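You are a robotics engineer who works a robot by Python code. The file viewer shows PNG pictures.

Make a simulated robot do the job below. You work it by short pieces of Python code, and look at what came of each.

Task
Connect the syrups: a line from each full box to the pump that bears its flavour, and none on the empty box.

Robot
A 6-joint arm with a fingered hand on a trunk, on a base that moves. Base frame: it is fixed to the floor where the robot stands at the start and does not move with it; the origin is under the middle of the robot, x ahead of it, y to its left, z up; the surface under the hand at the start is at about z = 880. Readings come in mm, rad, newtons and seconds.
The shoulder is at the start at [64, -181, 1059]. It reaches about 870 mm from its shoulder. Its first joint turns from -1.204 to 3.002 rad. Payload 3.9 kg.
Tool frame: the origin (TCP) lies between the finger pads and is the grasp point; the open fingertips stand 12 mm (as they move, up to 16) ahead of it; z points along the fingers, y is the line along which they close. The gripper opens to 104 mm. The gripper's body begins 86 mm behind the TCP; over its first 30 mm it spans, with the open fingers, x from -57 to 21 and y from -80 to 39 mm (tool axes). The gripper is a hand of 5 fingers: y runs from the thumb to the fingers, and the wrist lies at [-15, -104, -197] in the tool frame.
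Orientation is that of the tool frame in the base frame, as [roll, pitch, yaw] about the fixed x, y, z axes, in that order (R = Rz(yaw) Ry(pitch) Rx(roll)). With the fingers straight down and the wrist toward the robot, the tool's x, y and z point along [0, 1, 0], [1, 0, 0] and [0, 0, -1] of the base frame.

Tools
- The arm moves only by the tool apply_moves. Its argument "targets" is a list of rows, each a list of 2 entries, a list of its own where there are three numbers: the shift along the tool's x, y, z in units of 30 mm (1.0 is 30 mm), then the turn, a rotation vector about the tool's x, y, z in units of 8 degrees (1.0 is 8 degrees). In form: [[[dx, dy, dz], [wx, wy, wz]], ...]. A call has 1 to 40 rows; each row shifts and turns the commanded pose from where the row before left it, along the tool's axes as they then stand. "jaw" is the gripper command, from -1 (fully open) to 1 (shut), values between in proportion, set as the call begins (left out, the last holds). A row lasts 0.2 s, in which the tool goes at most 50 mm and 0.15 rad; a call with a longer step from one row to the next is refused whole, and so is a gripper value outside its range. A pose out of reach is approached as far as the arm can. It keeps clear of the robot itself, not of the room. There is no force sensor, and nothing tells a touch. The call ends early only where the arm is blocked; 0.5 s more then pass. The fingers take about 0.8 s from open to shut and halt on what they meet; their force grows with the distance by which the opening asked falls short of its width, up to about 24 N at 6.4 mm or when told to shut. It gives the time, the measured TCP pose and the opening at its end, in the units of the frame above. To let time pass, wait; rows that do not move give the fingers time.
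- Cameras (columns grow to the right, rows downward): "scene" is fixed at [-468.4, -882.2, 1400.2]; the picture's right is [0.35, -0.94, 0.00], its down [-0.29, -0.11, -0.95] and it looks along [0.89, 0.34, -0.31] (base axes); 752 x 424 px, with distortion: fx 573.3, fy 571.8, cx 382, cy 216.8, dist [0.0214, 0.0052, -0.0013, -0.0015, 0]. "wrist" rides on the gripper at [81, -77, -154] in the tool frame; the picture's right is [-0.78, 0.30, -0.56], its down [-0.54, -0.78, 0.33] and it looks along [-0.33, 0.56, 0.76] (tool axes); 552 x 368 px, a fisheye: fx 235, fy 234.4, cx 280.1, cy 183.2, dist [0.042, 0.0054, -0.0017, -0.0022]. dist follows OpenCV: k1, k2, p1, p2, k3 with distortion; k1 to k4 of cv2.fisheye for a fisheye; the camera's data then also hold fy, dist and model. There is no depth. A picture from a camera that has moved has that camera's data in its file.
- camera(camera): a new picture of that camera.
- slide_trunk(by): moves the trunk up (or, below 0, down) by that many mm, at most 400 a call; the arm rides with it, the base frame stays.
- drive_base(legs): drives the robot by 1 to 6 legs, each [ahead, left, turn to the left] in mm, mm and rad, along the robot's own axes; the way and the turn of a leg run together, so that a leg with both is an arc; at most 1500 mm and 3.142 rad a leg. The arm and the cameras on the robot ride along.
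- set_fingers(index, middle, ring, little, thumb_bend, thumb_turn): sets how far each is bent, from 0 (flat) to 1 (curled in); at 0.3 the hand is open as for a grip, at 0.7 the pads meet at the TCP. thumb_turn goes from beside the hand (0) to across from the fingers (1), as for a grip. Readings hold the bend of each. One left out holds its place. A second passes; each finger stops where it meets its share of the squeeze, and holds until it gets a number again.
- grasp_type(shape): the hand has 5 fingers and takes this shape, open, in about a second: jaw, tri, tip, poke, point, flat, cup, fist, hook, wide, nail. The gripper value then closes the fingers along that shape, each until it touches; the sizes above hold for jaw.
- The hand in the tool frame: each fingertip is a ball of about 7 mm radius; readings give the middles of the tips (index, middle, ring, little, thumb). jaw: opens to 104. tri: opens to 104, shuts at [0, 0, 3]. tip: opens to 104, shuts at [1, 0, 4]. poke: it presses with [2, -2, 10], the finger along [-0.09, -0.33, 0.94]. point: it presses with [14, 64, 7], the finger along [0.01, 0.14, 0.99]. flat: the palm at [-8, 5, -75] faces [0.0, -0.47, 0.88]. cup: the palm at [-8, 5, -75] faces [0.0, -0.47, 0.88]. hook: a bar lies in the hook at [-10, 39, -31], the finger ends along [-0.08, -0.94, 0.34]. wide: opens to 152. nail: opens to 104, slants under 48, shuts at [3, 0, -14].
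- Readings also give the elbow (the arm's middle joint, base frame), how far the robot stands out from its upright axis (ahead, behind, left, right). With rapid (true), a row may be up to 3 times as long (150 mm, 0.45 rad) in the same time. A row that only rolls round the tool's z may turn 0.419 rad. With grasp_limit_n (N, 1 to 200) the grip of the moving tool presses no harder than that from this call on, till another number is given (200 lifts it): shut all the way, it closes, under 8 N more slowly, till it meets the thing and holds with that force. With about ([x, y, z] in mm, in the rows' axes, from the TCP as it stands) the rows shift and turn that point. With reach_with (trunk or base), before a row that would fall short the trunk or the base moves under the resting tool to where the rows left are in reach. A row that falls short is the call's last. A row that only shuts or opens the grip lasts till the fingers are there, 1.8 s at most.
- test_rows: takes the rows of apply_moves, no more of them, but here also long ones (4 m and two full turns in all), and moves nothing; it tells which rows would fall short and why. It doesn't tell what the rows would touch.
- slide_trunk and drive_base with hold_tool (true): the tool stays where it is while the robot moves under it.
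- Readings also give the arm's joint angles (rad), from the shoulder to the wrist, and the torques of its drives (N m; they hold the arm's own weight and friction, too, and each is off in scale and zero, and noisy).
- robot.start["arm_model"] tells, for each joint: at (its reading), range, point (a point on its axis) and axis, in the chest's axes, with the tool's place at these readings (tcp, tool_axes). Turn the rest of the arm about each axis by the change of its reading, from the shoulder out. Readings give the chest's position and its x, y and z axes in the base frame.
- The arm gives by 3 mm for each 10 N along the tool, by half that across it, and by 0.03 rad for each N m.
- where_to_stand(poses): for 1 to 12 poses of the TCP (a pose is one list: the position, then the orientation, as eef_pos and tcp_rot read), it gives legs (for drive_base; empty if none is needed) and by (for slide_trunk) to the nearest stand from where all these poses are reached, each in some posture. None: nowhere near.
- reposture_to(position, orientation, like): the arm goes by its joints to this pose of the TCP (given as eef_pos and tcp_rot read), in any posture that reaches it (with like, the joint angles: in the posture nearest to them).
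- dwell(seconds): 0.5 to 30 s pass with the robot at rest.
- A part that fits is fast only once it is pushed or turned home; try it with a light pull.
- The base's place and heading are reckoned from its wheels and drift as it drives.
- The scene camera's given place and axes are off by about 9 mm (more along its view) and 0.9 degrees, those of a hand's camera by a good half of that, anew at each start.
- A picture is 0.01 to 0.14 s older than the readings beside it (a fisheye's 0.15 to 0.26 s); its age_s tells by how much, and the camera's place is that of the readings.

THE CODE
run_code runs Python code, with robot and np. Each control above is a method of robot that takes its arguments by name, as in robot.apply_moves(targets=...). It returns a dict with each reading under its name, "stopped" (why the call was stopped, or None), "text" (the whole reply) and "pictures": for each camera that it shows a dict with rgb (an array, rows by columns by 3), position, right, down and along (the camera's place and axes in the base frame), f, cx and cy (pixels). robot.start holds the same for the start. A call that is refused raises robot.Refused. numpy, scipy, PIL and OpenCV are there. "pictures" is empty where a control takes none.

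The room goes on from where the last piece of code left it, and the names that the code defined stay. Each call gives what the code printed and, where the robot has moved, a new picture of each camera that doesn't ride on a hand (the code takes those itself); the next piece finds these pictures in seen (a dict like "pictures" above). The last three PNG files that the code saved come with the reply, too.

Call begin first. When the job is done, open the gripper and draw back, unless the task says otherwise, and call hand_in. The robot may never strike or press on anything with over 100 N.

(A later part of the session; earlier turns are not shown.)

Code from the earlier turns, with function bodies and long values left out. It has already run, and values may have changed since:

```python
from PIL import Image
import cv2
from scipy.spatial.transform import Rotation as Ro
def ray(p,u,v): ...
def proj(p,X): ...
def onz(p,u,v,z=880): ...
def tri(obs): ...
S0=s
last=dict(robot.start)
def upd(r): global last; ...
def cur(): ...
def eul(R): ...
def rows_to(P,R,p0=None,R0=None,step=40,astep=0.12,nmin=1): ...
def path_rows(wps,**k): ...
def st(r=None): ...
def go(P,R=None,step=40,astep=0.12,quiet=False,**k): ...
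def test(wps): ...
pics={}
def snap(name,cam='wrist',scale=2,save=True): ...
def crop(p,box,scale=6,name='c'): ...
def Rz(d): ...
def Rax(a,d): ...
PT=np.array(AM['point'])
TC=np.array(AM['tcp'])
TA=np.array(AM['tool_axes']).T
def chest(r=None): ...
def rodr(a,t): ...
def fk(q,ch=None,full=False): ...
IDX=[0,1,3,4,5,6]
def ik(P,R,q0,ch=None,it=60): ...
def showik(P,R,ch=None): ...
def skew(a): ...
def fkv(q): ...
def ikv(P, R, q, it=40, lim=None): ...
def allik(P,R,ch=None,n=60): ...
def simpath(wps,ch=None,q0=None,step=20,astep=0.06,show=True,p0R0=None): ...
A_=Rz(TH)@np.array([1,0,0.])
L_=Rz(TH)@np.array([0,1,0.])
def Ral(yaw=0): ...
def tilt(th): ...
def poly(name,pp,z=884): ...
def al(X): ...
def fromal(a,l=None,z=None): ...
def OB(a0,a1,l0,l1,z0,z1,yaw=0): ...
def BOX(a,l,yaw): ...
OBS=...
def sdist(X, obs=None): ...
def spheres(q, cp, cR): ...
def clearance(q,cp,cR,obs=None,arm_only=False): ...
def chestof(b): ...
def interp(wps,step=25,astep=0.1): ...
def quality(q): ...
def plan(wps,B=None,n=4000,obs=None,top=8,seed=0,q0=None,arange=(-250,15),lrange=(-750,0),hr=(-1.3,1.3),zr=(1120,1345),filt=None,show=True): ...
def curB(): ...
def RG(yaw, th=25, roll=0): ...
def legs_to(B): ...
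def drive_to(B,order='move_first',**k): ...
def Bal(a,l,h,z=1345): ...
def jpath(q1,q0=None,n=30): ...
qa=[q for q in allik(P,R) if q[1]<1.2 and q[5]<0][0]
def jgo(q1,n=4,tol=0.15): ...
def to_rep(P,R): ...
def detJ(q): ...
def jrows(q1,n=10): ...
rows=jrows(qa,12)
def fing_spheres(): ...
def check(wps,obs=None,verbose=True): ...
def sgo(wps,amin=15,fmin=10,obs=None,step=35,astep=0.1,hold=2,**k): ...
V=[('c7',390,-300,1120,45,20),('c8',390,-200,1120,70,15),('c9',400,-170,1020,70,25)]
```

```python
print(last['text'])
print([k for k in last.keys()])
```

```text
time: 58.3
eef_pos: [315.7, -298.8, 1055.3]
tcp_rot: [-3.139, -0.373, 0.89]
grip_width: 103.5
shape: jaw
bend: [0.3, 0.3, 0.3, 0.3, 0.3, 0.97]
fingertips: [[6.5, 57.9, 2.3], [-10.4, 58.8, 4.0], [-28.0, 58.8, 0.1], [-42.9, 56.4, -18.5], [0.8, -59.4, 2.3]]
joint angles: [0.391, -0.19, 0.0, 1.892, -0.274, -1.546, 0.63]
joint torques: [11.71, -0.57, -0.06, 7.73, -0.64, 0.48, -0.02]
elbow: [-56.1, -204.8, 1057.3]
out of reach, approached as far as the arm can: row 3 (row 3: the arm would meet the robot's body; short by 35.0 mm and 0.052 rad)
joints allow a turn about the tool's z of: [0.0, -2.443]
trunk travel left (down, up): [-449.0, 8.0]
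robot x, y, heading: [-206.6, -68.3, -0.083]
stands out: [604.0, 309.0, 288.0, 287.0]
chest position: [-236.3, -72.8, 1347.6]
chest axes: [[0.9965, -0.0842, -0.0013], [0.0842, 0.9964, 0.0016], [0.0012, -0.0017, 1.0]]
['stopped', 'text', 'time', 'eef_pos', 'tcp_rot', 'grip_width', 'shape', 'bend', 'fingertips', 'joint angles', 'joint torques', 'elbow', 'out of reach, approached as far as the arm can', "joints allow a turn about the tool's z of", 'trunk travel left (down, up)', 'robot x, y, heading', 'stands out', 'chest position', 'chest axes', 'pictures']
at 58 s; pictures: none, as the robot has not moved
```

```python
from scipy.optimize import least_squares
def gray(p): return cv2.cvtColor(p['rgb'],cv2.COLOR_RGB2GRAY).astype(np.float32)
def dot(p,u,v,r=2.0,sig=1.0):
    # sub-pixel dark dot near (u,v) (pixel-centre coords)
    g=gray(p);S=8;W=7;u0,v0=int(round(u)),int(round(v))
    gp=cv2.copyMakeBorder(g,W,W,W,W,cv2.BORDER_REPLICATE)
    d=cv2.GaussianBlur(gp,(0,0),sig*0.7)-cv2.GaussianBlur(gp,(0,0),sig*1.8)
    pa=d[v0:v0+2*W+1,u0:u0+2*W+1];pa=cv2.resize(pa,None,fx=S,fy=S,interpolation=cv2.INTER_CUBIC)
    xs=(np.arange(pa.shape[0])+0.5)/S-0.5-W;X,Y=np.meshgrid(xs+u0,xs+v0)
    pa=np.where(np.hypot(X-u,Y-v)<r,pa,1e9);i=np.unravel_index(pa.argmin(),pa.shape)
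    return X[i],Y[i],pa[i]
def d2(a): return ((a[0]+0.5)/2-0.5,(a[1]+0.5)/2-0.5)
clk={'w9':{'pl':(288,183),'pt':(386,179),'pc':(472,180),'bl':(210,354)},
'c0':{'pl':(469,287),'pt':(564,269),'pc':(645,255),'bl':(418,462),'bt':(206,451)},
'c1':{'pl':(574,273),'pt':(672,262),'pc':(755,254),'bl':(510,446),'bt':(278,421)},
'c2':{'pt':(439,184),'pc':(509,146),'bl':(408,435),'bt':(154,574)},
'c4':{'pl':(426,140),'pt':(564,129),'pc':(674,129),'bl':(301,369)},
'c5':{'pl':(274,296),'pt':(418,215),'pc':(531,163),'bl':(298,663)},
'c6':{'pl':(520,238),'pt':(634,215),'pc':(736,203),'bl':(421,420),'bt':(212,403)},
'c7':{'pt':(592,200),'pc':(665,192),'bl':(467,387),'bt':(207,391)},
'c8':{'bt':(382,293),'pc':(813,302)},
'c9':{'bt':(422,277),'pc':(881,272)}}
O=[]
for n,dd in clk.items():
    for k,a in dd.items():
        u,v,s=dot(pics[n],*d2(a));O.append((n,k,u,v))
        if np.hypot(u-d2(a)[0],v-d2(a)[1])>1:print('moved',n,k,u-d2(a)[0],v-d2(a)[1],s)
for k in ['pl','pt','pc','bl','bt']:
    X,e=tri([(pics[n],u,v) for n,kk,u,v in O if kk==k]);print(k,al(X),e)
# SIFT tracks
names=['w9']+['c%d'%i for i in range(10)]
mask=np.zeros((736,1104),np.uint8);cv2.circle(mask,(560,367),535,255,-1)
cv2.fillPoly(mask,[np.array([(470,560),(520,520),(590,440),(560,330),(600,280),(720,255),(830,330),(940,420),(1104,430),(1104,736),(780,736),(700,560),(500,625)])],0)
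sift=cv2.SIFT_create(contrastThreshold=0.02);F={}
for n in names:
    g=cv2.resize(gray(pics[n]),None,fx=2,fy=2,interpolation=cv2.INTER_CUBIC).clip(0,255).astype(np.uint8)
    kp,de=sift.detectAndCompute(g,mask);F[n]=(np.array([k.pt for k in kp]),de)
M=[]
bf=cv2.BFMatcher()
for i,a in enumerate(names):
    for b in names[i+1:]:
        for m,m2 in bf.knnMatch(F[a][1],F[b][1],k=2):
            if m.distance<0.65*m2.distance:
                ua=(F[a][0][m.queryIdx]-0.25+0.5)/2-0.5;ub=(F[b][0][m.trainIdx]-0.25+0.5)/2-0.5
                o1,r1=ray(pics[a],*ua);o2,r2=ray(pics[b],*ub);nn=np.cross(o2-o1,r1);e=nn@r2/np.linalg.norm(nn)
                if abs(e)<0.03:M.append((a,b,ua,ub))
print(len(M))
```

```text
moved w9 pc -1.5625 0.1875 -8.202797
moved c0 pc -0.8125 0.6875 -12.055347
moved c2 pc 0.1875 -1.1875 -11.5692005
moved c4 bl -0.8125 1.1875 -66.78016
pl [ 728.9 -442.1  921.3] [5.5, 0.8, 5.2, 2.2, 3.5, 2.4]
pt [ 721.4 -568.8  927.9] [6.5, 1.0, 6.6, 4.0, 2.6, 1.6, 1.6, 0.8]
pc [ 723.9 -699.6  925. ] [6.4, 0.9, 6.7, 5.2, 2.2, 1.8, 2.6, 1.7, 1.0, 2.3]
bl [ 519.1 -326.7  926.8] [4.9, 1.7, 5.6, 3.6, 2.8, 2.9, 1.5, 0.9]
bt [ 592.3 -101.1  922.1] [0.5, 3.8, 5.1, 2.7, 2.2, 0.5, 2.7]
5413
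at 58 s; pictures: none, as the robot has not moved
```

```python
def camray(p,u,v):
    o,d=ray(p,u,v);return np.array([d@p['right'],d@p['down'],d@p['along']])
def camR(p): 
    U,_,Vt=np.linalg.svd(np.stack([p['right'],p['down'],p['along']],1));return U@Vt
ni={n:i for i,n in enumerate(names)};keys=['pl','pt','pc','bl','bt']
CR=np.array([camR(pics[n]) for n in names]);CP=np.array([pics[n]['position'] for n in names])
Oi=np.array([ni[o[0]] for o in O]);Ok=np.array([keys.index(o[1]) for o in O]);Or=np.array([camray(pics[o[0]],o[2],o[3]) for o in O])
Ma=np.array([ni[m[0]] for m in M]);Mb=np.array([ni[m[1]] for m in M]);Mra=np.array([camray(pics[m[0]],*m[2]) for m in M]);Mrb=np.array([camray(pics[m[1]],*m[3]) for m in M])
X0=np.array([tri([(pics[n],u,v) for n,kk,u,v in O if kk==k])[0] for k in keys])
def unpack(x):
    dv=x[21:].reshape(-1,6)
    R=CR@Ro.from_rotvec(x[3:6]+dv[:,3:]).as_matrix();P=CP+CR@x[:3]+dv[:,:3]
    return R,P,x[6:21].reshape(5,3),dv
def res(x,sp=0.7,sr=0.002):
    R,P,X,dv=unpack(x)
    d=np.einsum('nji,nj->ni',R[Oi],X[Ok]-P[Oi]);d/=np.linalg.norm(d,axis=1)[:,None]
    e1=(d-Or)*235/0.25
    ra=np.einsum('nij,nj->ni',R[Ma],Mra);rb=np.einsum('nij,nj->ni',R[Mb],Mrb);b=P[Mb]-P[Ma]
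    na=np.cross(b,ra);nb=np.cross(b,rb)
    e2=(na*rb).sum(1)/np.sqrt((na**2).sum(1)+(nb**2).sum(1))*235/0.5
    return np.r_[e1.ravel(),e2,x[:3]/5,x[3:6]/0.01,(dv[:,:3]/sp).ravel(),(dv[:,3:]/sr).ravel()]
x0=np.r_[np.zeros(6),X0.ravel(),np.zeros(6*len(names))]
sol=least_squares(res,x0,loss='soft_l1',x_scale=np.r_[[1]*3,[.002]*3,[1]*15,([1]*3+[.002]*3)*len(names)],max_nfev=40)
R_,P_,X_,dv=unpack(sol.x)
print('dpos',sol.x[:3],'drot deg',np.degrees(sol.x[3:6]).round(2).tolist())
print(al(X_));print(np.c_[dv[:,:3],dv[:,3:]*1000])
e=res(sol.x);print('dot px',np.abs(e[:3*len(O)]).mean()*.25,'epi',np.median(np.abs(e[3*len(O):3*len(O)+len(M)]))*.5)
J=sol.jac;print(np.sqrt(np.diag(np.linalg.inv(J.T@J)))[:21].round(3).tolist())
```

```text
dpos [ 1.8  2.3 -8.9] drot deg [-0.03, -0.51, -0.55]
[[ 722.9 -434.8  927.3]
 [ 723.7 -564.3  927.3]
 [ 724.7 -694.3  927.2]
 [ 515.1 -320.5  927.3]
 [ 584.2  -94.9  928. ]]
[[-0.4  1.3 -1.2 -0.3  0.1  1.3]
 [ 1.3 -0.5 -0.5  0.1  2.   0.9]
 [ 2.1 -0.8  2.7 -0.9  6.2 -0.4]
 [-0.2  2.9 -0.5 -0.4  0.8 -1.4]
 [ 0.3 -0.2  0.3  0.5 -0.6 -0.1]
 [-1.1 -1.4 -1.4  1.4 -0.3  0.2]
 [-0.  -0.1  0.7 -1.5 -2.2 -3.1]
 [-0.8  0.3  0.3 -0.7 -0.4  0.2]
 [ 0.2  0.3 -0.4  0.1 -0.8  0.4]
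 [-0.3  0.6  1.3  0.1 -0.4  0.2]
 [ 0.2 -0.7 -0.   2.4 -0.5  0.2]]
dot px 0.07075236023284741 epi 0.1392116284497849
[1.119, 1.568, 2.021, 0.002, 0.002, 0.003, 2.206, 1.859, 2.538, 2.08, 2.092, 2.543, 2.105, 2.428, 2.611, 1.535, 1.369, 2.293, 2.016, 1.661, 2.323]
at 58 s; pictures: none, as the robot has not moved
```

```python
DPOS=sol.x[:3].copy();DROT=Ro.from_rotvec(sol.x[3:6]).as_matrix()
def setcam(p,R,P):
    p=dict(p);p['right'],p['down'],p['along']=R.T;p['position']=np.array(P,float);return p
raw=dict(pics)
for i,n in enumerate(names): pics[n]=setcam(raw[n],R_[i],P_[i])
PORT={k:X_[i] for i,k in enumerate(keys)}
GR=np.eye(3);GT=np.zeros(3)     # reported -> world
def cur():
    return GR@np.array(last['eef_pos'],float)+GT,GR@Ro.from_euler('xyz',last['tcp_rot']).as_matrix()
def chest(r=None):
    r=r or last
    return GR@np.array(r['chest position'],float)+GT,GR@np.array(r['chest axes']).T
def curB():
    x,y,h=last['robot x, y, heading'];v=GR@np.array([x,y,0])+GT
    return np.array([v[0],v[1],h+np.arctan2(GR[1,0],GR[0,0]),last['chest position'][2]])
def to_rep(P,R): return GR.T@(P-GT),GR.T@R
def show(name,p=None,scale=2,pts=None,box=None):
    p=p or pics[name];im=p['rgb'];x0=y0=0
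    if box: x0,y0,x1,y1=box;im=im[y0:y1,x0:x1]
    im=np.array(Image.fromarray(im).resize((im.shape[1]*scale,im.shape[0]*scale),Image.LANCZOS))
    if pts is not None:
        for u,v in proj(p,pts):
            c=(int(round((u-x0+0.5)*scale-0.5)),int(round((v-y0+0.5)*scale-0.5)));cv2.drawMarker(im,c,(0,255,0),cv2.MARKER_CROSS,9,1)
    Image.fromarray(im).save(name+'.png')
def snap(name,cam='wrist',scale=2,save=True,pts=None):
    r=robot.camera(camera=cam);p=r['pictures'][cam];raw[name]=p
    if cam=='wrist':
        R=camR(p);p=setcam(p,GR@R@DROT,GR@(p['position']+R@DPOS)+GT)
    else: p=setcam(p,SR,SP)
    p['tcp']=cur();p['tips']=np.array(last['fingertips']);pics[name]=p
    if save:show(name,scale=scale,pts=pts)
    return p
p=snap('t',save=False);P,R=cur()
CAMP=R.T@(p['position']-P);CAMR=R.T@camR(p);print(CAMP)
show('t',scale=6,pts=np.array(last['fingertips'])@R.T+P,box=(220,130,370,320))
cl={'Ltfl':{'c7':(411,337),'c4':(41,230),'c6':(257,345),'c2':(331,430),'c1':(421,393)},
'Ltfr':{'c7':(547,241),'c4':(360,80),'c6':(441,243),'c2':(424,252),'c1':(575,306),'c5':(221,467)},
'Ltbl':{'c7':(266,186),'c6':(232,219),'c2':(101,335),'c8':(532,151),'c9':(580,103)},
'Ltbr':{'c7':(398,126),'c6':(361,154),'c2':(211,200),'c8':(647,154),'c4':(237,2)},
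'Lbfl':{'c7':(417,444),'c4':(241,459),'c6':(378,479),'c2':(386,518),'c8':(541,425),'c9':(610,414)},
'Lbfr':{'c4':(397,351),'c6':(494,408),'c2':(436,398),'c5':(363,569)},
'Ttfl':{'c8':(311,160),'c9':(334,116),'c7':(57,311),'c1':(147,340)},
'Ttfr':{'c8':(477,192),'c9':(526,141),'c7':(218,260),'c1':(276,312),'c2':(90,451)},
'Ttbl':{'c8':(374,52),'c9':(397,25),'c7':(96,158)},
'Ttbr':{'c8':(498,79),'c9':(533,42),'c7':(223,122),'c1':(305,187)},
'Tbfl':{'c8':(323,308),'c9':(358,299),'c7':(169,425),'c2':(139,627)},
'Tbfr':{'c8':(440,325),'c9':(490,312),'c7':(283,393),'c2':(228,532)},
'Ctfl':{'c8':(116,121),'c9':(125,105),'c1':(23,353)},
'Ctfr':{'c8':(236,140),'c9':(252,109),'c1':(103,346)},
'Ctbl':{'c8':(229,26),'c9':(241,14),'c1':(93,235)},
'Ctbr':{'c8':(335,41),'c9':(356,18),'c1':(170,219)},
'Et1':{'c8':(220,362),'c9':(222,333),'c1':(98,541)},
'Et2':{'c8':(284,195),'c9':(304,153),'c1':(128,381),'c7':(46,365)},
'Et3':{'c8':(75,175),'c9':(79,156)},
'Eb1':{'c8':(281,461),'c9':(316,468),'c7':(191,596),'c1':(235,597),'c6':(168,575)},
'Eb2':{'c8':(309,342),'c9':(343,336),'c7':(168,464),'c1':(239,482),'c6':(184,465)},
'Eb4':{'c8':(112,431),'c9':(130,443),'c1':(90,601),'c6':(72,578)},
'r1tip':{'c8':(337,463),'c9':(378,468),'c7':(237,575),'c1':(276,587),'c6':(197,566)},
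'r2tip':{'c8':(349,421),'c9':(391,420),'c7':(231,527),'c1':(279,544),'c6':(205,525),'c2':(256,696)},
'r1c':{'c8':(385,475),'c9':(436,478),'c7':(284,566),'c1':(317,587),'c6':(232,569),'c2':(327,706)},
'r2c':{'c8':(397,432),'c9':(446,429),'c7':(277,519),'c1':(320,545),'c6':(239,526),'c2':(295,664)},
'PLbl':{'c4':(380,185),'c5':(244,359),'c6':(488,271),'c0':(437,313)},
'PLbr':{'c4':(472,171),'c5':(333,299),'c6':(562,257),'c0':(499,300)},
'PCbr':{'c4':(692,158),'c5':(555,179),'c6':(759,226),'c0':(657,271)}}
LM={}
for k,dd in cl.items():
    X,e=tri([(pics[n],*d2(a)) for n,a in dd.items()]);LM[k]=X;print(k,al(X),e)
LM.update(PORT)
```

```text
[  81.1  -83.9 -160.1]
Ltfl [ 490.4 -265.3 1070.3] [1.0, 1.0, 0.2, 1.0, 1.0]
Ltfr [ 541.5 -377.2 1069.3] [0.6, 0.4, 0.7, 1.1, 1.3, 0.3]
Ltbl [ 648.4 -196.1 1073.1] [0.9, 0.6, 1.7, 0.8, 1.0]
Ltbr [ 699.3 -308.5 1072.1] [0.7, 0.2, 1.0, 1.7, 1.0]
Lbfl [ 493.2 -265.4  884.9] [1.1, 1.1, 0.8, 1.6, 0.5, 1.0]
Lbfr [ 541.5 -376.2  883.3] [1.3, 0.4, 1.9, 0.5]
Ttfl [ 584.9  -36.5 1073.5] [0.3, 1.5, 0.4, 1.0]
Ttfr [ 584.4 -158.  1071.3] [1.0, 0.9, 0.7, 0.6, 2.3]
Ttbl [ 759.9  -35.5 1072.6] [0.7, 0.2, 0.5]
Ttbr [ 755.7 -158.8 1074.3] [0.5, 0.2, 0.9, 0.3]
Tbfl [586.4 -34.4 885.4] [0.6, 0.9, 1.1, 0.9]
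Tbfr [ 585.  -156.8  888.1] [1.7, 0.9, 1.9, 0.5]
Ctfl [ 616.   153.6 1068.7] [1.3, 0.2, 1.5]
Ctfr [ 603.8   31.4 1065.4] [1.5, 1.8, 3.2]
Ctbl [ 783.   130.2 1073.7] [1.6, 1.2, 1.3]
Ctbr [ 763.7    4.5 1075.2] [1.5, 0.4, 1.7]
Et1 [ 424.   -31.5 1068.7] [1.7, 0.9, 2.3]
Et2 [ 546.1  -30.5 1072.4] [1.0, 0.8, 0.2, 1.7]
Et3 [ 543.2  140.8 1075.1] [0.4, 0.4]
Eb1 [425.9 -29.2 882.4] [0.5, 1.2, 1.2, 1.4, 0.9]
Eb2 [546.1 -29.5 885.2] [0.9, 0.4, 1.8, 0.5, 0.2]
Eb4 [421.2 138.2 895. ] [2.9, 4.2, 16.2, 9.5]
r1tip [429.1 -80.4 893.3] [0.4, 0.3, 0.7, 0.5, 0.1]
r2tip [469.4 -84.9 893.7] [0.8, 1.1, 0.8, 0.5, 0.5, 0.9]
r1c [ 424.9 -122.8  893.3] [0.5, 1.4, 0.7, 0.2, 1.3, 1.8]
r2c [ 464.1 -128.3  895.1] [0.6, 0.4, 0.9, 0.5, 1.0, 0.7]
PLbl [ 724.  -391.4  886.7] [0.5, 0.6, 1.1, 0.7]
PLbr [ 725.6 -477.8  885.9] [0.4, 1.0, 0.5, 0.7]
PCbr [ 724.7 -735.4  887.2] [0.5, 1.9, 1.1, 1.0]
at 58 s; pictures: t.png
```

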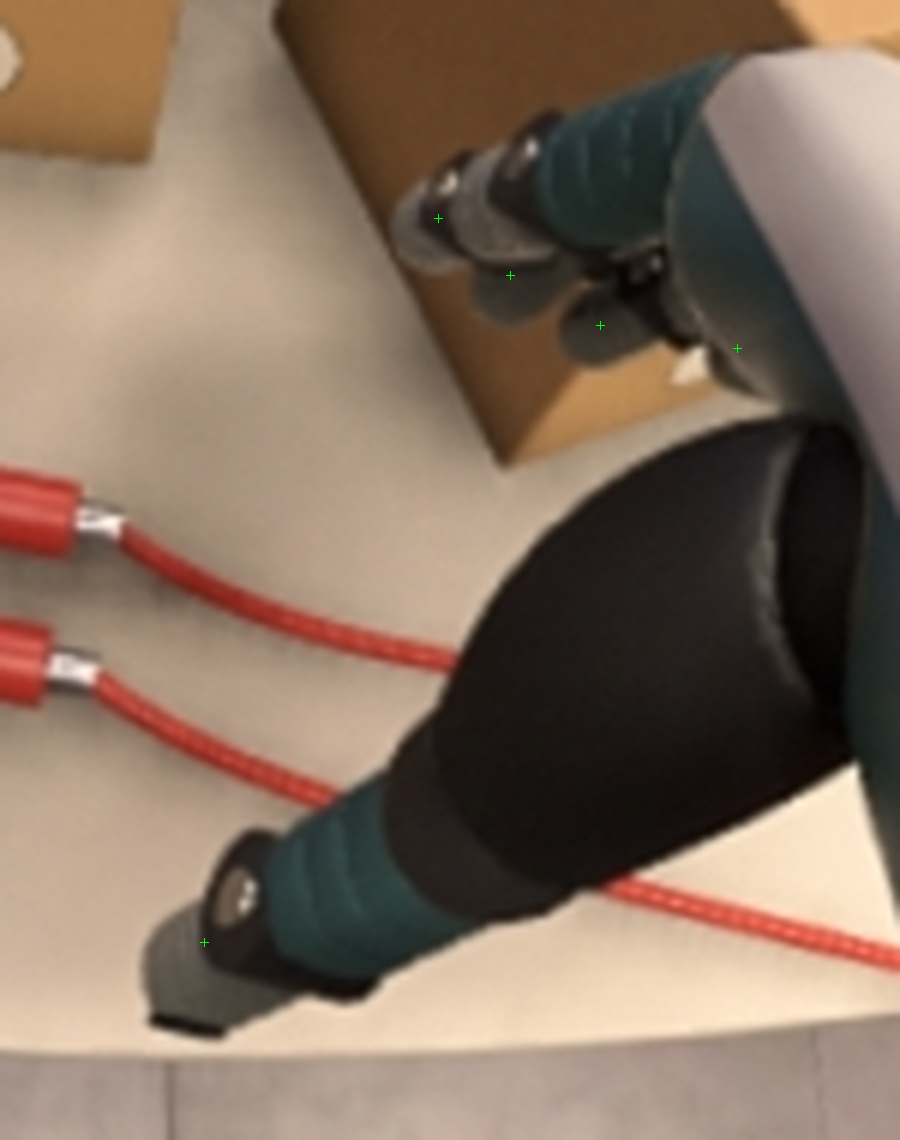

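```python
sc={'Ltfl':(615,448),'Ltfr':(745,462),'Ltbl':(680,396),'Ltbr':(796,407),'Lbfl':(618,636),'Lbfr':(741,655),'Ttfl':(531,380),'Ttfr':(608,402),'Ttbl':(646,352),'Ttbr':(724,370),'Ctfl':(447,348),'Ctbl':(569,327),'Ctbr':(627,344),'Et1':(399,414),'Et2':(498,389),'Et3':(403,361),'Eb1':(413,585),'PLbl':(872,596),'PLbr':(944,617),'PCbr':(1212,712)}
uv={k:d2(a) for k,a in sc.items()};wt={k:1 for k in sc}
for k,a in {'bl':(678,604),'bt':(571,520),'pl':(907,568),'pt':(1026,607),'pc':(1166,652)}.items(): uv[k]=dot(S0,*d2(a))[:2];wt[k]=4
def sres(x):
    p=setcam(S0,camR(S0)@Ro.from_rotvec(x[3:]).as_matrix(),S0['position']+x[:3])
    return np.r_[((proj(p,[LM[k] for k in uv])-np.array(list(uv.values())))*np.array(list(wt.values()))[:,None]).ravel(),x[:3]/30]
ss=least_squares(sres,np.zeros(6),loss='soft_l1',x_scale=[1,1,1,.001,.001,.001]);print(ss.x[:3],np.degrees(ss.x[3:]));print(dict(zip(uv,ss.fun[:-3].reshape(-1,2).round(1).tolist())))
SR=camR(S0)@Ro.from_rotvec(ss.x[3:]).as_matrix();SP=S0['position']+ss.x[:3]
pics['S0']=setcam(S0,SR,SP)
OBS.update({'tonic':BOX(671,-97,0),'lemon':BOX(595,-287,24),'cola':BOX(693,80,-7.5),'empty':BOX(485,55,90),'pumps':OB(724,825,-736,-391,880,1012),'table':OB(330,907,-2000,324,840,884),'plate':OB(812,885,-775,-370,880,1130)})
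sgo([(fromal(400,-330,1130),RG(30,25))])
r=upd(robot.grasp_type(shape='tri'));print(r['bend'],r['fingertips'],r['grip_width'])
for j in (0,0.4,0.62,1):
    r=upd(robot.apply_moves(targets=[[[0,0,0],[0,0,0]]],jaw=j));print(j,r['bend'],r['fingertips'],r['grip_width'])
    if j==0.62:
        p=snap('t',save=False);P,R=cur();show('t',scale=6,pts=np.array(last['fingertips'])@R.T+P,box=(220,130,370,320))
        p=snap('s','scene',save=False);show('s',scale=5,pts=np.array(last['fingertips'])@R.T+P,box=(200,100,400,280))
```

```text
[-11.8  -0.1  -1.7] [ 0.3 -0.2 -0.8]
{'Ltfl': [-1.7, 0.7], 'Ltfr': [-0.5, 1.2], 'Ltbl': [-0.3, 0.1], 'Ltbr': [-0.2, 0.4], 'Lbfl': [0.6, -0.7], 'Lbfr': [0.3, 0.1], 'Ttfl': [-0.2, -0.0], 'Ttfr': [-0.1, 0.8], 'Ttbl': [0.7, 0.2], 'Ttbr': [-0.8, -0.2], 'Ctfl': [1.0, 1.2], 'Ctbl': [0.3, 0.2], 'Ctbr': [-0.3, 0.1], 'Et1': [-1.6, 0.7], 'Et2': [-0.2, -1.0], 'Et3': [-1.0, -1.6], 'Eb1': [-0.6, 1.6], 'PLbl': [-0.9, -2.2], 'PLbr': [-0.2, 0.2], 'PCbr': [-2.2, -1.1], 'bl': [0.1, -1.4], 'bt': [0.0, -0.4], 'pl': [1.8, 0.6], 'pt': [0.6, 0.7], 'pc': [-0.3, -0.2]}
 chk ok True s 0.36 m 0.18 arm {} fing {'lemon': 38} [ 0.48  0.07  1.96 -0.45 -1.83  1.17]
 at [ 399.5 -329.5 1127.9] err [-0.5  0.5 -2.1] rot err deg [ 0.1 -0.6 -0.3] w 103.5
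[0.31, 0.3, 0.93, 0.93, 0.3, 0.97] [[9.8, 58.2, 2.3], [-9.6, 59.2, 4.5], [-25.1, -7.5, -52.4], [-36.6, -8.4, -56.9], [0.8, -59.4, 2.3]] 102.2
0 [0.52, 0.52, 0.95, 0.96, 0.52, 1.0] [[9.0, 31.4, 3.5], [-9.4, 30.6, 3.7], [-24.9, -6.8, -56.2], [-35.9, -7.5, -61.5], [-0.7, -29.9, 1.5]] 48.7
0.4 [0.58, 0.59, 0.95, 0.96, 0.58, 1.0] [[9.3, 21.5, 4.3], [-8.8, 22.0, 4.1], [-24.4, -7.0, -55.0], [-35.9, -7.5, -61.5], [-0.5, -22.9, 2.6]] 30.7
0.62 [0.62, 0.63, 0.95, 0.96, 0.62, 1.0] [[9.1, 17.2, 4.0], [-8.5, 17.1, 3.6], [-24.4, -7.0, -55.0], [-35.9, -7.5, -61.5], [-0.4, -18.0, 2.5]] 20.6
1 [0.7, 0.71, 0.95, 0.97, 0.71, 1.0] [[8.1, 3.5, 4.1], [-9.3, 1.8, 4.4], [-25.0, -7.0, -55.3], [-35.9, -7.5, -61.5], [-0.4, -6.5, 2.3]] 0.0
at 66 s; pictures: scene, t.png, s.png
```

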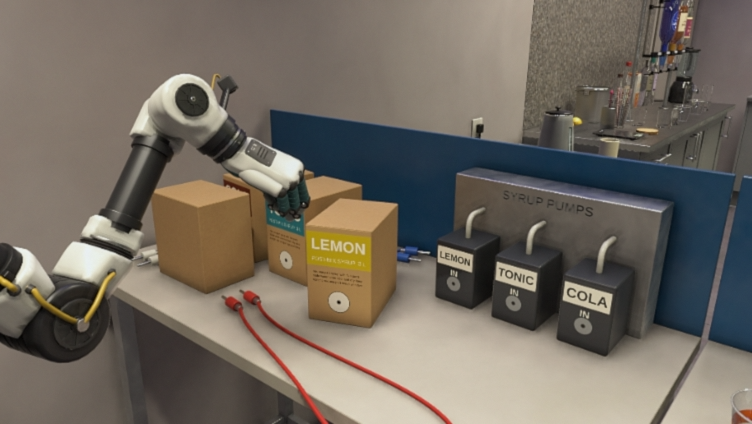

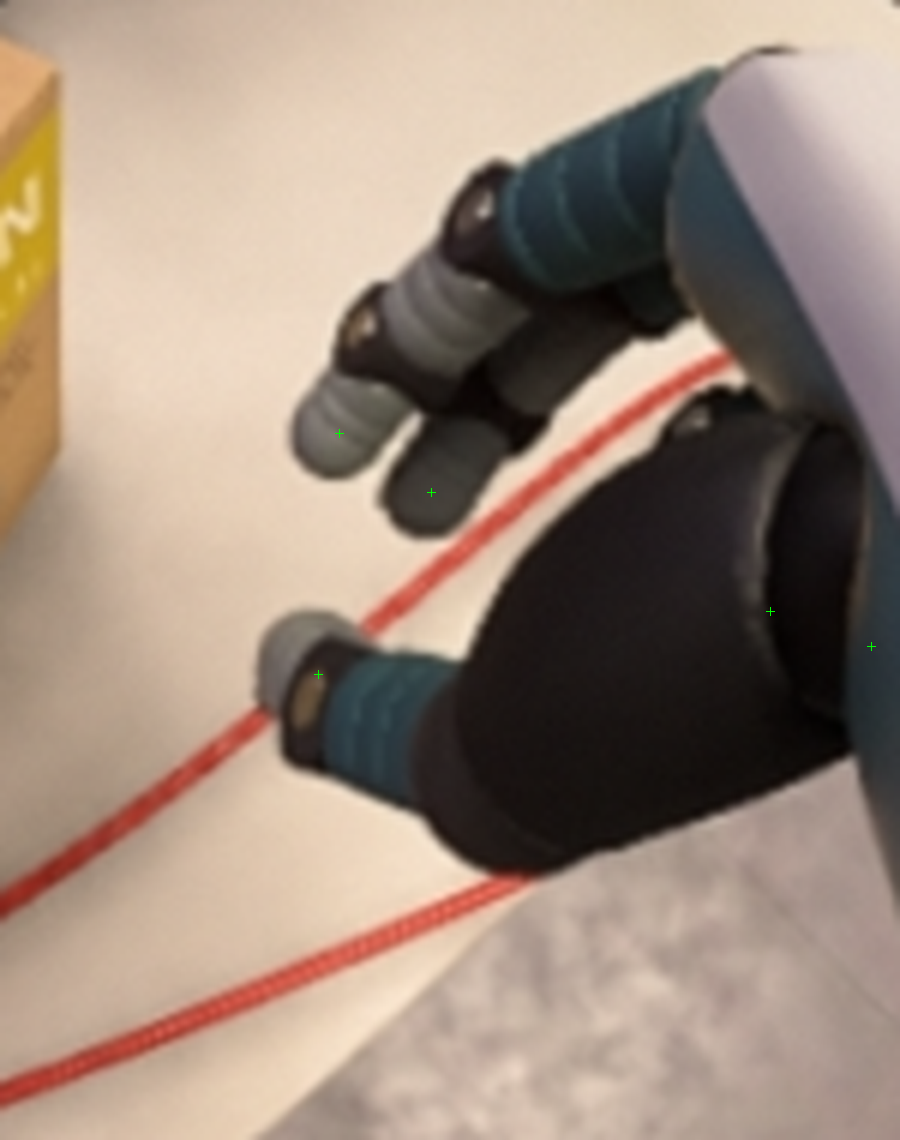

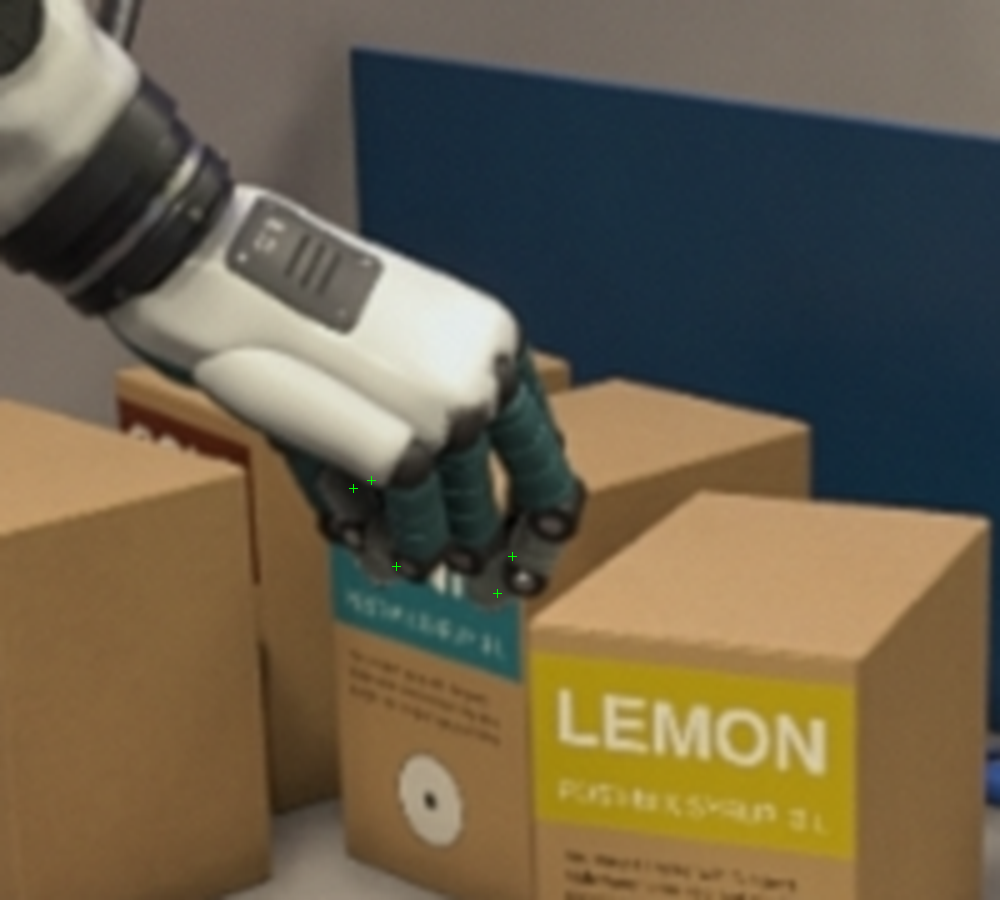

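```python
def ortho(p,O,U,V,w,h,res=0.25,name=None,pts=None,grid=None):
    # image of plane through O with axes U (right), V (down); w,h in mm
    if isinstance(p,str):p=pics[p]
    xs=(np.arange(int(w/res))+0.5)*res-w/2;ys=(np.arange(int(h/res))+0.5)*res-h/2
    X=np.array(O)+xs[None,:,None]*np.array(U)+ys[:,None,None]*np.array(V)
    uv=proj(p,X.reshape(-1,3)).reshape(len(ys),len(xs),2).astype(np.float32)
    im=cv2.remap(p['rgb'],uv[...,0],uv[...,1],cv2.INTER_CUBIC)
    if grid:
        ov=im.copy()
        for g in np.arange(-np.floor(w/2/grid)*grid,w/2,grid): cv2.line(ov,(int((g+w/2)/res),0),(int((g+w/2)/res),im.shape[0]),(0,255,0) if abs(g)<1e-6 else (0,200,255),1)
        for g in np.arange(-np.floor(h/2/grid)*grid,h/2,grid): cv2.line(ov,(0,int((g+h/2)/res)),(im.shape[1],int((g+h/2)/res)),(0,255,0) if abs(g)<1e-6 else (0,200,255),1)
        im=cv2.addWeighted(im,0.65,ov,0.35,0)
    if pts is not None:
        o=p['position'];N=np.cross(U,V)
        for X in np.atleast_2d(pts):
            d=X-o;Y=o+d*((np.array(O)-o)@N)/(d@N)-O
            cv2.drawMarker(im,(int((Y@U+w/2)/res),int((Y@V+h/2)/res)),(0,255,0),cv2.MARKER_CROSS,11,1)
    if name:Image.fromarray(im).save(name+'.png')
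    return im
Z_=np.array([0,0,1.])
a=ortho('c9',fromal(445,-115,894),-L_,-A_,110,100,0.2,grid=10);b=ortho('c8',fromal(445,-115,894),-L_,-A_,110,100,0.2,grid=10)
Image.fromarray(np.hstack([a,b])).save('o.png')
n=Ral(24)
a=ortho('c4',PORT['bl'],-n[:,1],-Z_,60,60,0.15,grid=5);b=ortho('c5',PORT['pl'],-L_,-Z_,60,60,0.15,grid=5)
Image.fromarray(np.hstack([a,b])).save('o2.png')
```

```text
at 66 s; pictures: o.png, o2.png
```

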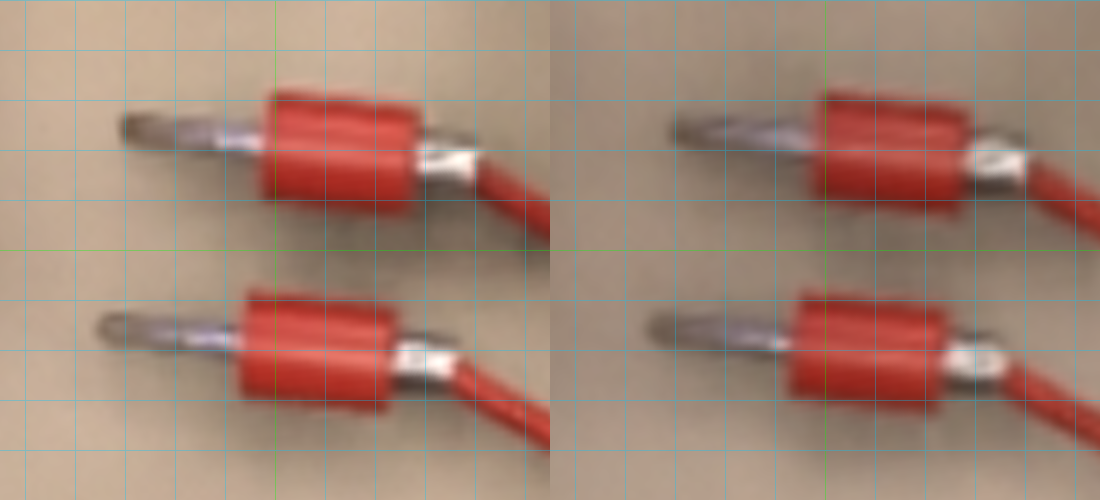

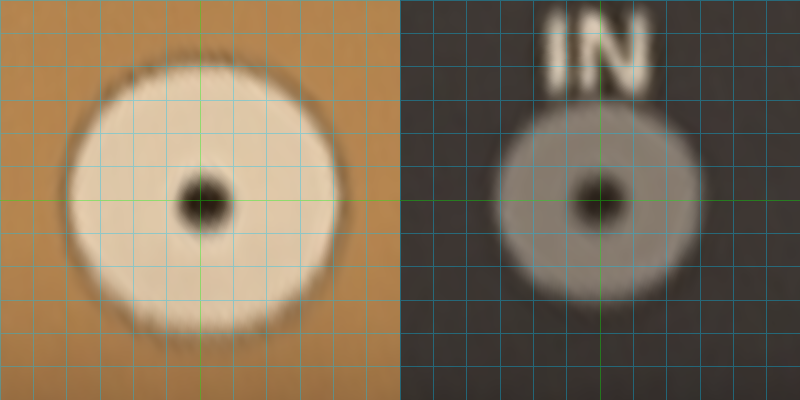

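```python
def overlay(name='s',scale=2):
    p=snap(name,'scene',save=False);cp,cR=chest()
    S,rad=spheres(np.array([last['joint angles']]),cp[None],cR[None]);S=S[0]
    P,R=cur();F=fing_spheres();S=np.vstack([S,F[:,:3]@R.T+P]);rad=np.r_[rad,F[:,3]]
    im=np.array(Image.fromarray(p['rgb']).resize((752*scale,424*scale),Image.LANCZOS))
    for s,r_,uv in zip(S,rad,proj(p,S)):
        cv2.circle(im,(int(uv[0]*scale),int(uv[1]*scale)),int(r_*573/((s-p['position'])@p['along'])*scale),(0,255,0),1)
    Image.fromarray(im).save(name+'.png')
overlay()
print((PT-TC)@TA)
```

```text
[[ 268.7 -224.2  166.1]
 [ 199.  -224.2  166.3]
 [ 135.6 -276.5  110.6]
 [ -12.4 -376.7  -39.7]
 [  -6.1 -297.6 -103.1]
 [ -14.9 -104.4 -197.3]
 [ -15.   -71.3 -153.3]]
at 66 s; pictures: s.png
```

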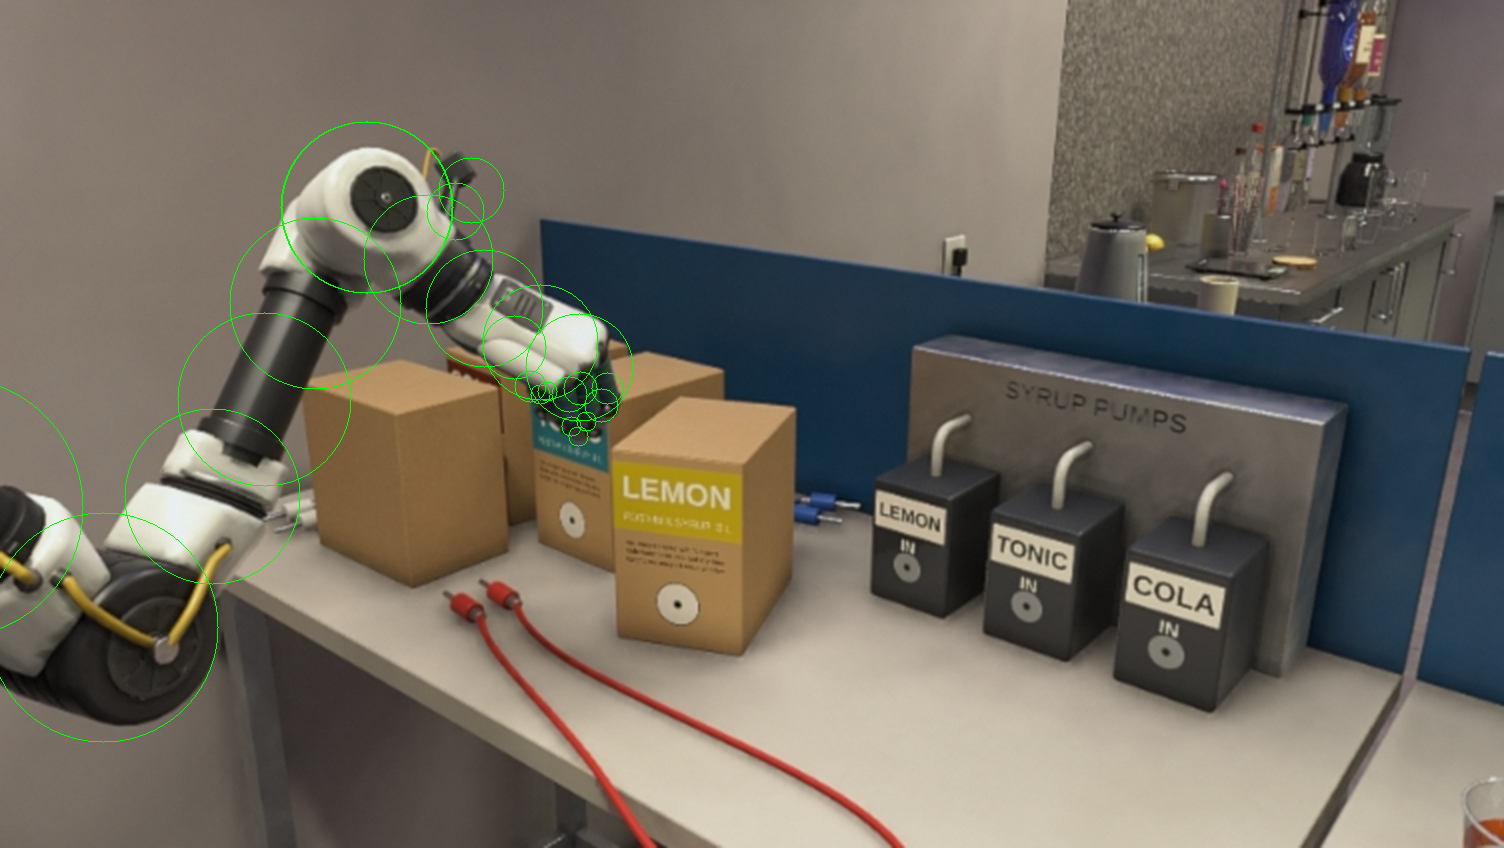

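```python
_q0=quality
def quality(q):
    s,m=_q0(q)
    e=fkv(q)[2][:,3]
    body=(np.hypot(e[:,0]+31,e[:,1]-4.5)-203)/200   # rough: elbow vs trunk axis
    body=np.where(e[:,2]<-230,body,9)
    return s,np.minimum(m,body+0.02)
FA=lambda q:(q[:,1]<1.3)&(q[:,5]<0)&(detJ(q)<0)
TILT=18
def ins_wps(k,yaw,tilt=TILT,roll=0):
    n=Ral(yaw)[:,0];P=PORT[k];R=RG(yaw,tilt,roll)
    return [(P-n*130+[0,0,50],R),(P-n*70,R),(P-n*15,R)]
print('pick r2 here');plan([(fromal(464,-132,1000),RG(84,TILT)),(fromal(464,-132,897),None)],B=curB(),n=60,filt=FA)
print('pick r2');plan([(fromal(464,-132,1000),RG(84,TILT)),(fromal(464,-132,897),None)],n=6000,filt=FA,top=3,arange=(-260,10))
for k in ('pc','pt','pl'):
    print(k);plan(ins_wps(k,0),n=10000,filt=FA,top=4,arange=(-260,10),lrange=(-800,-20))
```

```text
pick r2 here
a,l [-173.1 -131.8] h -0.08 z 1347 | sc 1.04 s 0.41 m 0.27 cl 99 [ 0.55 -0.14  1.45 -0.11 -1.29  0.48] [ 0.48 -0.12  1.21 -0.1  -0.99  0.5 ]
pick r2
a,l [-184.   -33.9] h 0.10 z 1314 | sc 2.02 s 0.38 m 0.60 cl 99 [ 0.36  0.44  1.76  0.32 -1.41  0.71] [ 0.27  0.36  1.56  0.26 -1.13  0.65]
a,l [-250.3 -308.2] h 0.44 z 1293 | sc 2.02 s 0.38 m 0.61 cl 99 [ 0.69  0.23  1.34 -0.08 -1.37  0.89] [ 0.6   0.21  1.14 -0.12 -1.09  0.95]
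a,l [-258.3  -11.5] h 0.06 z 1284 | sc 2.01 s 0.36 m 0.65 cl 99 [ 0.67  0.39  1.4   0.33 -1.36  0.52] [ 0.58  0.34  1.22  0.31 -1.09  0.48]
pc
a,l [   4.4 -331.2] h -0.18 z 1283 | sc 0.95 s 0.17 m 0.28 cl 75 [ 0.55  0.27  1.46 -0.43 -1.73  1.59] [ 0.97  0.2   0.54 -0.56 -1.26  1.79]
a,l [   6.6 -348.2] h -0.00 z 1330 | sc 0.90 s 0.22 m 0.25 cl 75 [ 0.29  0.48  1.58 -0.24 -1.76  1.83] [ 0.73  0.36  0.73 -0.42 -1.31  1.86]
a,l [  -7.5 -221.7] h -0.05 z 1229 | sc 0.83 s 0.17 m 0.24 cl 75 [ 0.42  0.83  1.55  0.11 -1.77  1.73] [ 0.97  0.54  0.64 -0.31 -1.29  1.6 ]
a,l [  -2.4 -430.1] h -0.10 z 1331 | sc 0.79 s 0.13 m 0.31 cl 75 [ 0.48  0.11  1.41 -0.59 -1.7   1.73] [ 0.94  0.12  0.42 -0.65 -1.24  2.  ]
pt
a,l [   6.6 -348.2] h -0.00 z 1330 | sc 0.69 s 0.23 m 0.21 cl 31 [ 0.42  0.11  1.52 -0.61 -1.8   1.78] [ 0.78  0.14  0.72 -0.61 -1.42  1.98]
a,l [   4.2 -338. ] h -0.09 z 1339 | sc 0.66 s 0.15 m 0.30 cl 30 [ 0.47  0.03  1.41 -0.68 -1.71  1.75] [ 0.9   0.06  0.47 -0.68 -1.28  2.04]
a,l [ -23.  -335.1] h 0.02 z 1314 | sc 0.63 s 0.16 m 0.21 cl 30 [ 0.49  0.18  1.44 -0.55 -1.8   1.78] [ 0.91  0.18  0.52 -0.6  -1.34  2.  ]
a,l [ -72.2 -253.9] h 0.36 z 1318 | sc 0.63 s 0.12 m 0.29 cl 29 [-0.14  1.11  1.64  0.44 -1.72  2.42] [ 0.68  0.69  0.6  -0.18 -1.29  1.96]
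pl
a,l [ -79.9 -340.3] h 0.70 z 1335 | sc -0.34 s 0.09 m 0.08 cl -24 [-0.25  1.14  1.77  0.61 -1.92  2.85] [ 0.41  0.76  0.87 -0.   -1.59  2.28]
a,l [-45.  -99.8] h 0.18 z 1331 | sc -0.34 s 0.12 m 0.26 cl -29 [ 0.19  0.72  1.53 -0.   -1.75  2.03] [ 0.81  0.52  0.49 -0.36 -1.21  1.93]
a,l [   6.6 -348.2] h -0.00 z 1330 | sc -0.35 s 0.11 m 0.22 cl -28 [ 0.53 -0.19  1.31 -0.89 -1.77  1.88] [ 0.97 -0.07  0.36 -0.76 -1.4   2.22]
a,l [-108.2 -262.1] h 0.57 z 1317 | sc -0.36 s 0.10 m 0.12 cl -27 [-0.05  1.04  1.61  0.42 -1.89  2.52] [ 0.73  0.71  0.5  -0.2  -1.36  2.1 ]
at 66 s; pictures: none, as the robot has not moved
```

```python
PORT['bc']=fromal(609,92,927.5)
YAW={'pc':0,'pt':0,'pl':0,'bl':24,'bt':0,'bc':-7.5}
NOE={k:v for k,v in OBS.items() if k!='empty'}
for k in ('pc','pt','pl','bl','bt','bc'):
  for tl,ro in ((20,0),(20,15),(20,30)):
    print(k,tl,ro,end=' ');plan(ins_wps(k,YAW[k],tl,ro),n=8000,filt=FA,top=1,arange=(-260,10),lrange=(-800,-10),hr=(-0.7,1.0),obs=NOE)
```

```text
pc 20 0 a,l [  -7.7 -470.3] h -0.09 z 1318 | sc 0.93 s 0.15 m 0.30 cl 77 [ 0.51  0.02  1.41 -0.69 -1.71  1.75] [ 0.93  0.06  0.48 -0.69 -1.29  2.04]
pc 20 15 a,l [ -28.5 -379.9] h 0.15 z 1299 | sc 0.90 s 0.18 m 0.26 cl 89 [ 0.09  0.94  1.76  0.46 -1.75  2.27] [ 0.66  0.59  0.93  0.03 -1.44  1.88]
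pc 20 30 a,l [   8.5 -371.4] h 0.01 z 1293 | sc 1.10 s 0.18 m 0.33 cl 91 [ 0.13  0.95  1.82  0.72 -1.66  2.27] [ 0.67  0.56  1.05  0.28 -1.5   1.82]
pt 20 0 a,l [   1.1 -393.6] h -0.05 z 1315 | sc 0.72 s 0.21 m 0.25 cl 33 [ 0.5  -0.05  1.44 -0.78 -1.76  1.77] [ 0.86  0.02  0.62 -0.71 -1.4   2.06]
pt 20 15 a,l [  -6.9 -172.4] h 0.03 z 1339 | sc 0.96 s 0.15 m 0.42 cl 56 [ 0.12  0.85  1.61  0.38 -1.59  2.08] [ 0.76  0.54  0.64 -0.02 -1.19  1.76]
pt 20 30 a,l [ -81.8 -401.3] h 0.35 z 1311 | sc 1.03 s 0.17 m 0.37 cl 92 [ 0.05  1.01  1.75  0.73 -1.63  2.57] [ 0.69  0.65  0.85  0.28 -1.41  2.05]
pl 20 0 a,l [ -71.  -106.6] h 0.32 z 1319 | sc -0.34 s 0.14 m 0.32 cl -30 [-0.09  1.05  1.62  0.35 -1.69  2.36] [ 0.69  0.67  0.58 -0.21 -1.23  1.97]
pl 20 15 a,l [ -15.9 -556.5] h 0.38 z 1323 | sc 0.11 s 0.10 m 0.08 cl 2 [ 0.63 -0.06  1.28 -0.57 -1.93  2.27] [ 1.03  0.08  0.37 -0.45 -1.43  2.44]
pl 20 30 a,l [-117.  -335.4] h 0.52 z 1335 | sc 0.63 s 0.10 m 0.29 cl 31 [-0.06  1.1   1.66  0.79 -1.5   2.71] [ 0.76  0.71  0.57  0.27 -1.25  2.08]
bl 20 0 a,l [-170.8  -13.2] h -0.27 z 1290 | sc 1.25 s 0.35 m 0.47 cl 57 [ 0.42  0.27  1.68 -0.22 -1.54  1.24] [ 0.7   0.1   1.06 -0.42 -1.21  1.33]
bl 20 15 a,l [-157.6 -113.3] h -0.28 z 1319 | sc 1.18 s 0.34 m 0.32 cl 56 [ 0.45  0.07  1.67 -0.19 -1.68  1.28] [ 0.73 -0.04  1.01 -0.31 -1.33  1.39]
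bl 20 30 a,l [-165.2 -102.2] h 0.01 z 1326 | sc 1.22 s 0.21 m 0.41 cl 60 [ 0.06  0.87  1.87  0.72 -1.57  1.9 ] [ 0.53  0.45  1.25  0.31 -1.51  1.54]
bt 20 0 a,l [-114.4  -63.2] h 0.08 z 1309 | sc 0.62 s 0.23 m 0.16 cl 57 [ 0.51 -0.24  1.4  -0.98 -1.85  1.91] [ 0.84 -0.09  0.68 -0.78 -1.57  2.19]
bt 20 15 a,l [-175.9  -28.9] h 0.13 z 1340 | sc 0.66 s 0.11 m 0.19 cl 57 [ 0.53  0.04  1.4  -0.46 -1.81  2.03] [ 0.98  0.11  0.42 -0.43 -1.3   2.2 ]
bt 20 30 a,l [-243.1  -52.3] h 0.54 z 1272 | sc 0.74 s 0.13 m 0.22 cl 60 [ 0.1   1.09  1.8   0.8  -1.75  2.79] [ 0.68  0.72  0.96  0.3  -1.55  2.22]
bc 20 0 none at step 4 of 8 [539.6 101.1 927.5]
bc 20 15 a,l [-83.  -25.6] h 0.20 z 1323 | sc 0.22 s 0.05 m 0.06 cl 55 [ 0.67 -0.34  1.14 -0.78 -1.89  2.38] [ 1.1  -0.14  0.22 -0.55 -1.44  2.62]
bc 20 30 a,l [-126.8  -62.4] h 0.45 z 1333 | sc 0.44 s 0.19 m 0.11 cl 58 [ 0.6  -0.    1.37 -0.33 -1.9   2.56] [ 0.88  0.15  0.68 -0.2  -1.48  2.57]
at 66 s; pictures: none, as the robot has not moved
```

```python
def jaw_for(w): return float(np.interp(w,[0,20.6,30.7,48.7,102.2],[1,0.62,0.4,0,-1]))
def setjaw(w=None,j=None,n=2,**k):
    r=upd(robot.apply_moves(targets=[[[0,0,0],[0,0,0]]]*n,jaw=jaw_for(w) if j is None else j,**k));print(' jaw w',r['grip_width'],r['fingertips'][0],r['fingertips'][1],r['fingertips'][4]);return r
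def sgo(wps,amin=15,fmin=10,obs=None,step=35,astep=0.1,hold=2,**k):
    wps=[(np.array(P,float),R) for P,R in wps]
    ok,c,f=check(wps,obs)
    if not ok or c<amin or f<fmin: print('NOT MOVED');return False
    t=robot.test_rows(targets=path_rows(wps,step=100,astep=0.3))
    if 'every row is in reach' not in t['text']: print('NOT MOVED',t['text'].split('fingertips')[0]);return False
    rows=path_rows(wps,step=step,astep=astep)+[[[0,0,0],[0,0,0]]]*hold
    good=True
    for i in range(0,len(rows),40):
        r=upd(robot.apply_moves(targets=rows[i:i+40],**k))
        msg=[l for l in r['text'].split('\n') if 'out of reach' in l or 'short' in l or 'block' in l]
        if r['stopped'] or msg:print('STOPPED',r['stopped'],msg);good=False;break
    P,R=cur();Rt=[w[1] for w in wps if w[1] is not None]
    print(' at',al(P),'err',al(P-wps[-1][0]),'rot err deg',np.degrees(al(Ro.from_matrix(R@Rt[-1].T).as_rotvec())) if Rt else '','w',r['grip_width'])
    return good
setjaw(46)
def plugview(name,C,yaw,w=110,h=110,res=0.2,pts=None,out=None):
    n=Ral(yaw);return ortho(name,C,-n[:,0],n[:,1],w,h,res,name=out or name+'o',grid=10,pts=pts)
C=fromal(464,-128,894)
sgo([(fromal(420,-200,1100),RG(70,TILT)),(fromal(464,-132,1000),RG(84,TILT)),(fromal(464,-132,950),RG(84,TILT))])
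snap('p1');plugview('p1',C,84);
```

```text
jaw w 46.6 [9.0, 32.0, 3.8] [-6.8, 30.8, 4.0] [0.2, -32.2, 2.9]
 chk ok True s 0.37 m 0.19 arm {'lemon': 44} fing {} [ 0.5  -0.14  1.37 -0.13 -1.17  0.48]
 at [ 463.4 -133.6  951.2] err [-0.6 -1.6  1.2] rot err deg [-0.2  0.4  0. ] w 46.6
at 71 s; pictures: scene, p1.png, p1o.png
```

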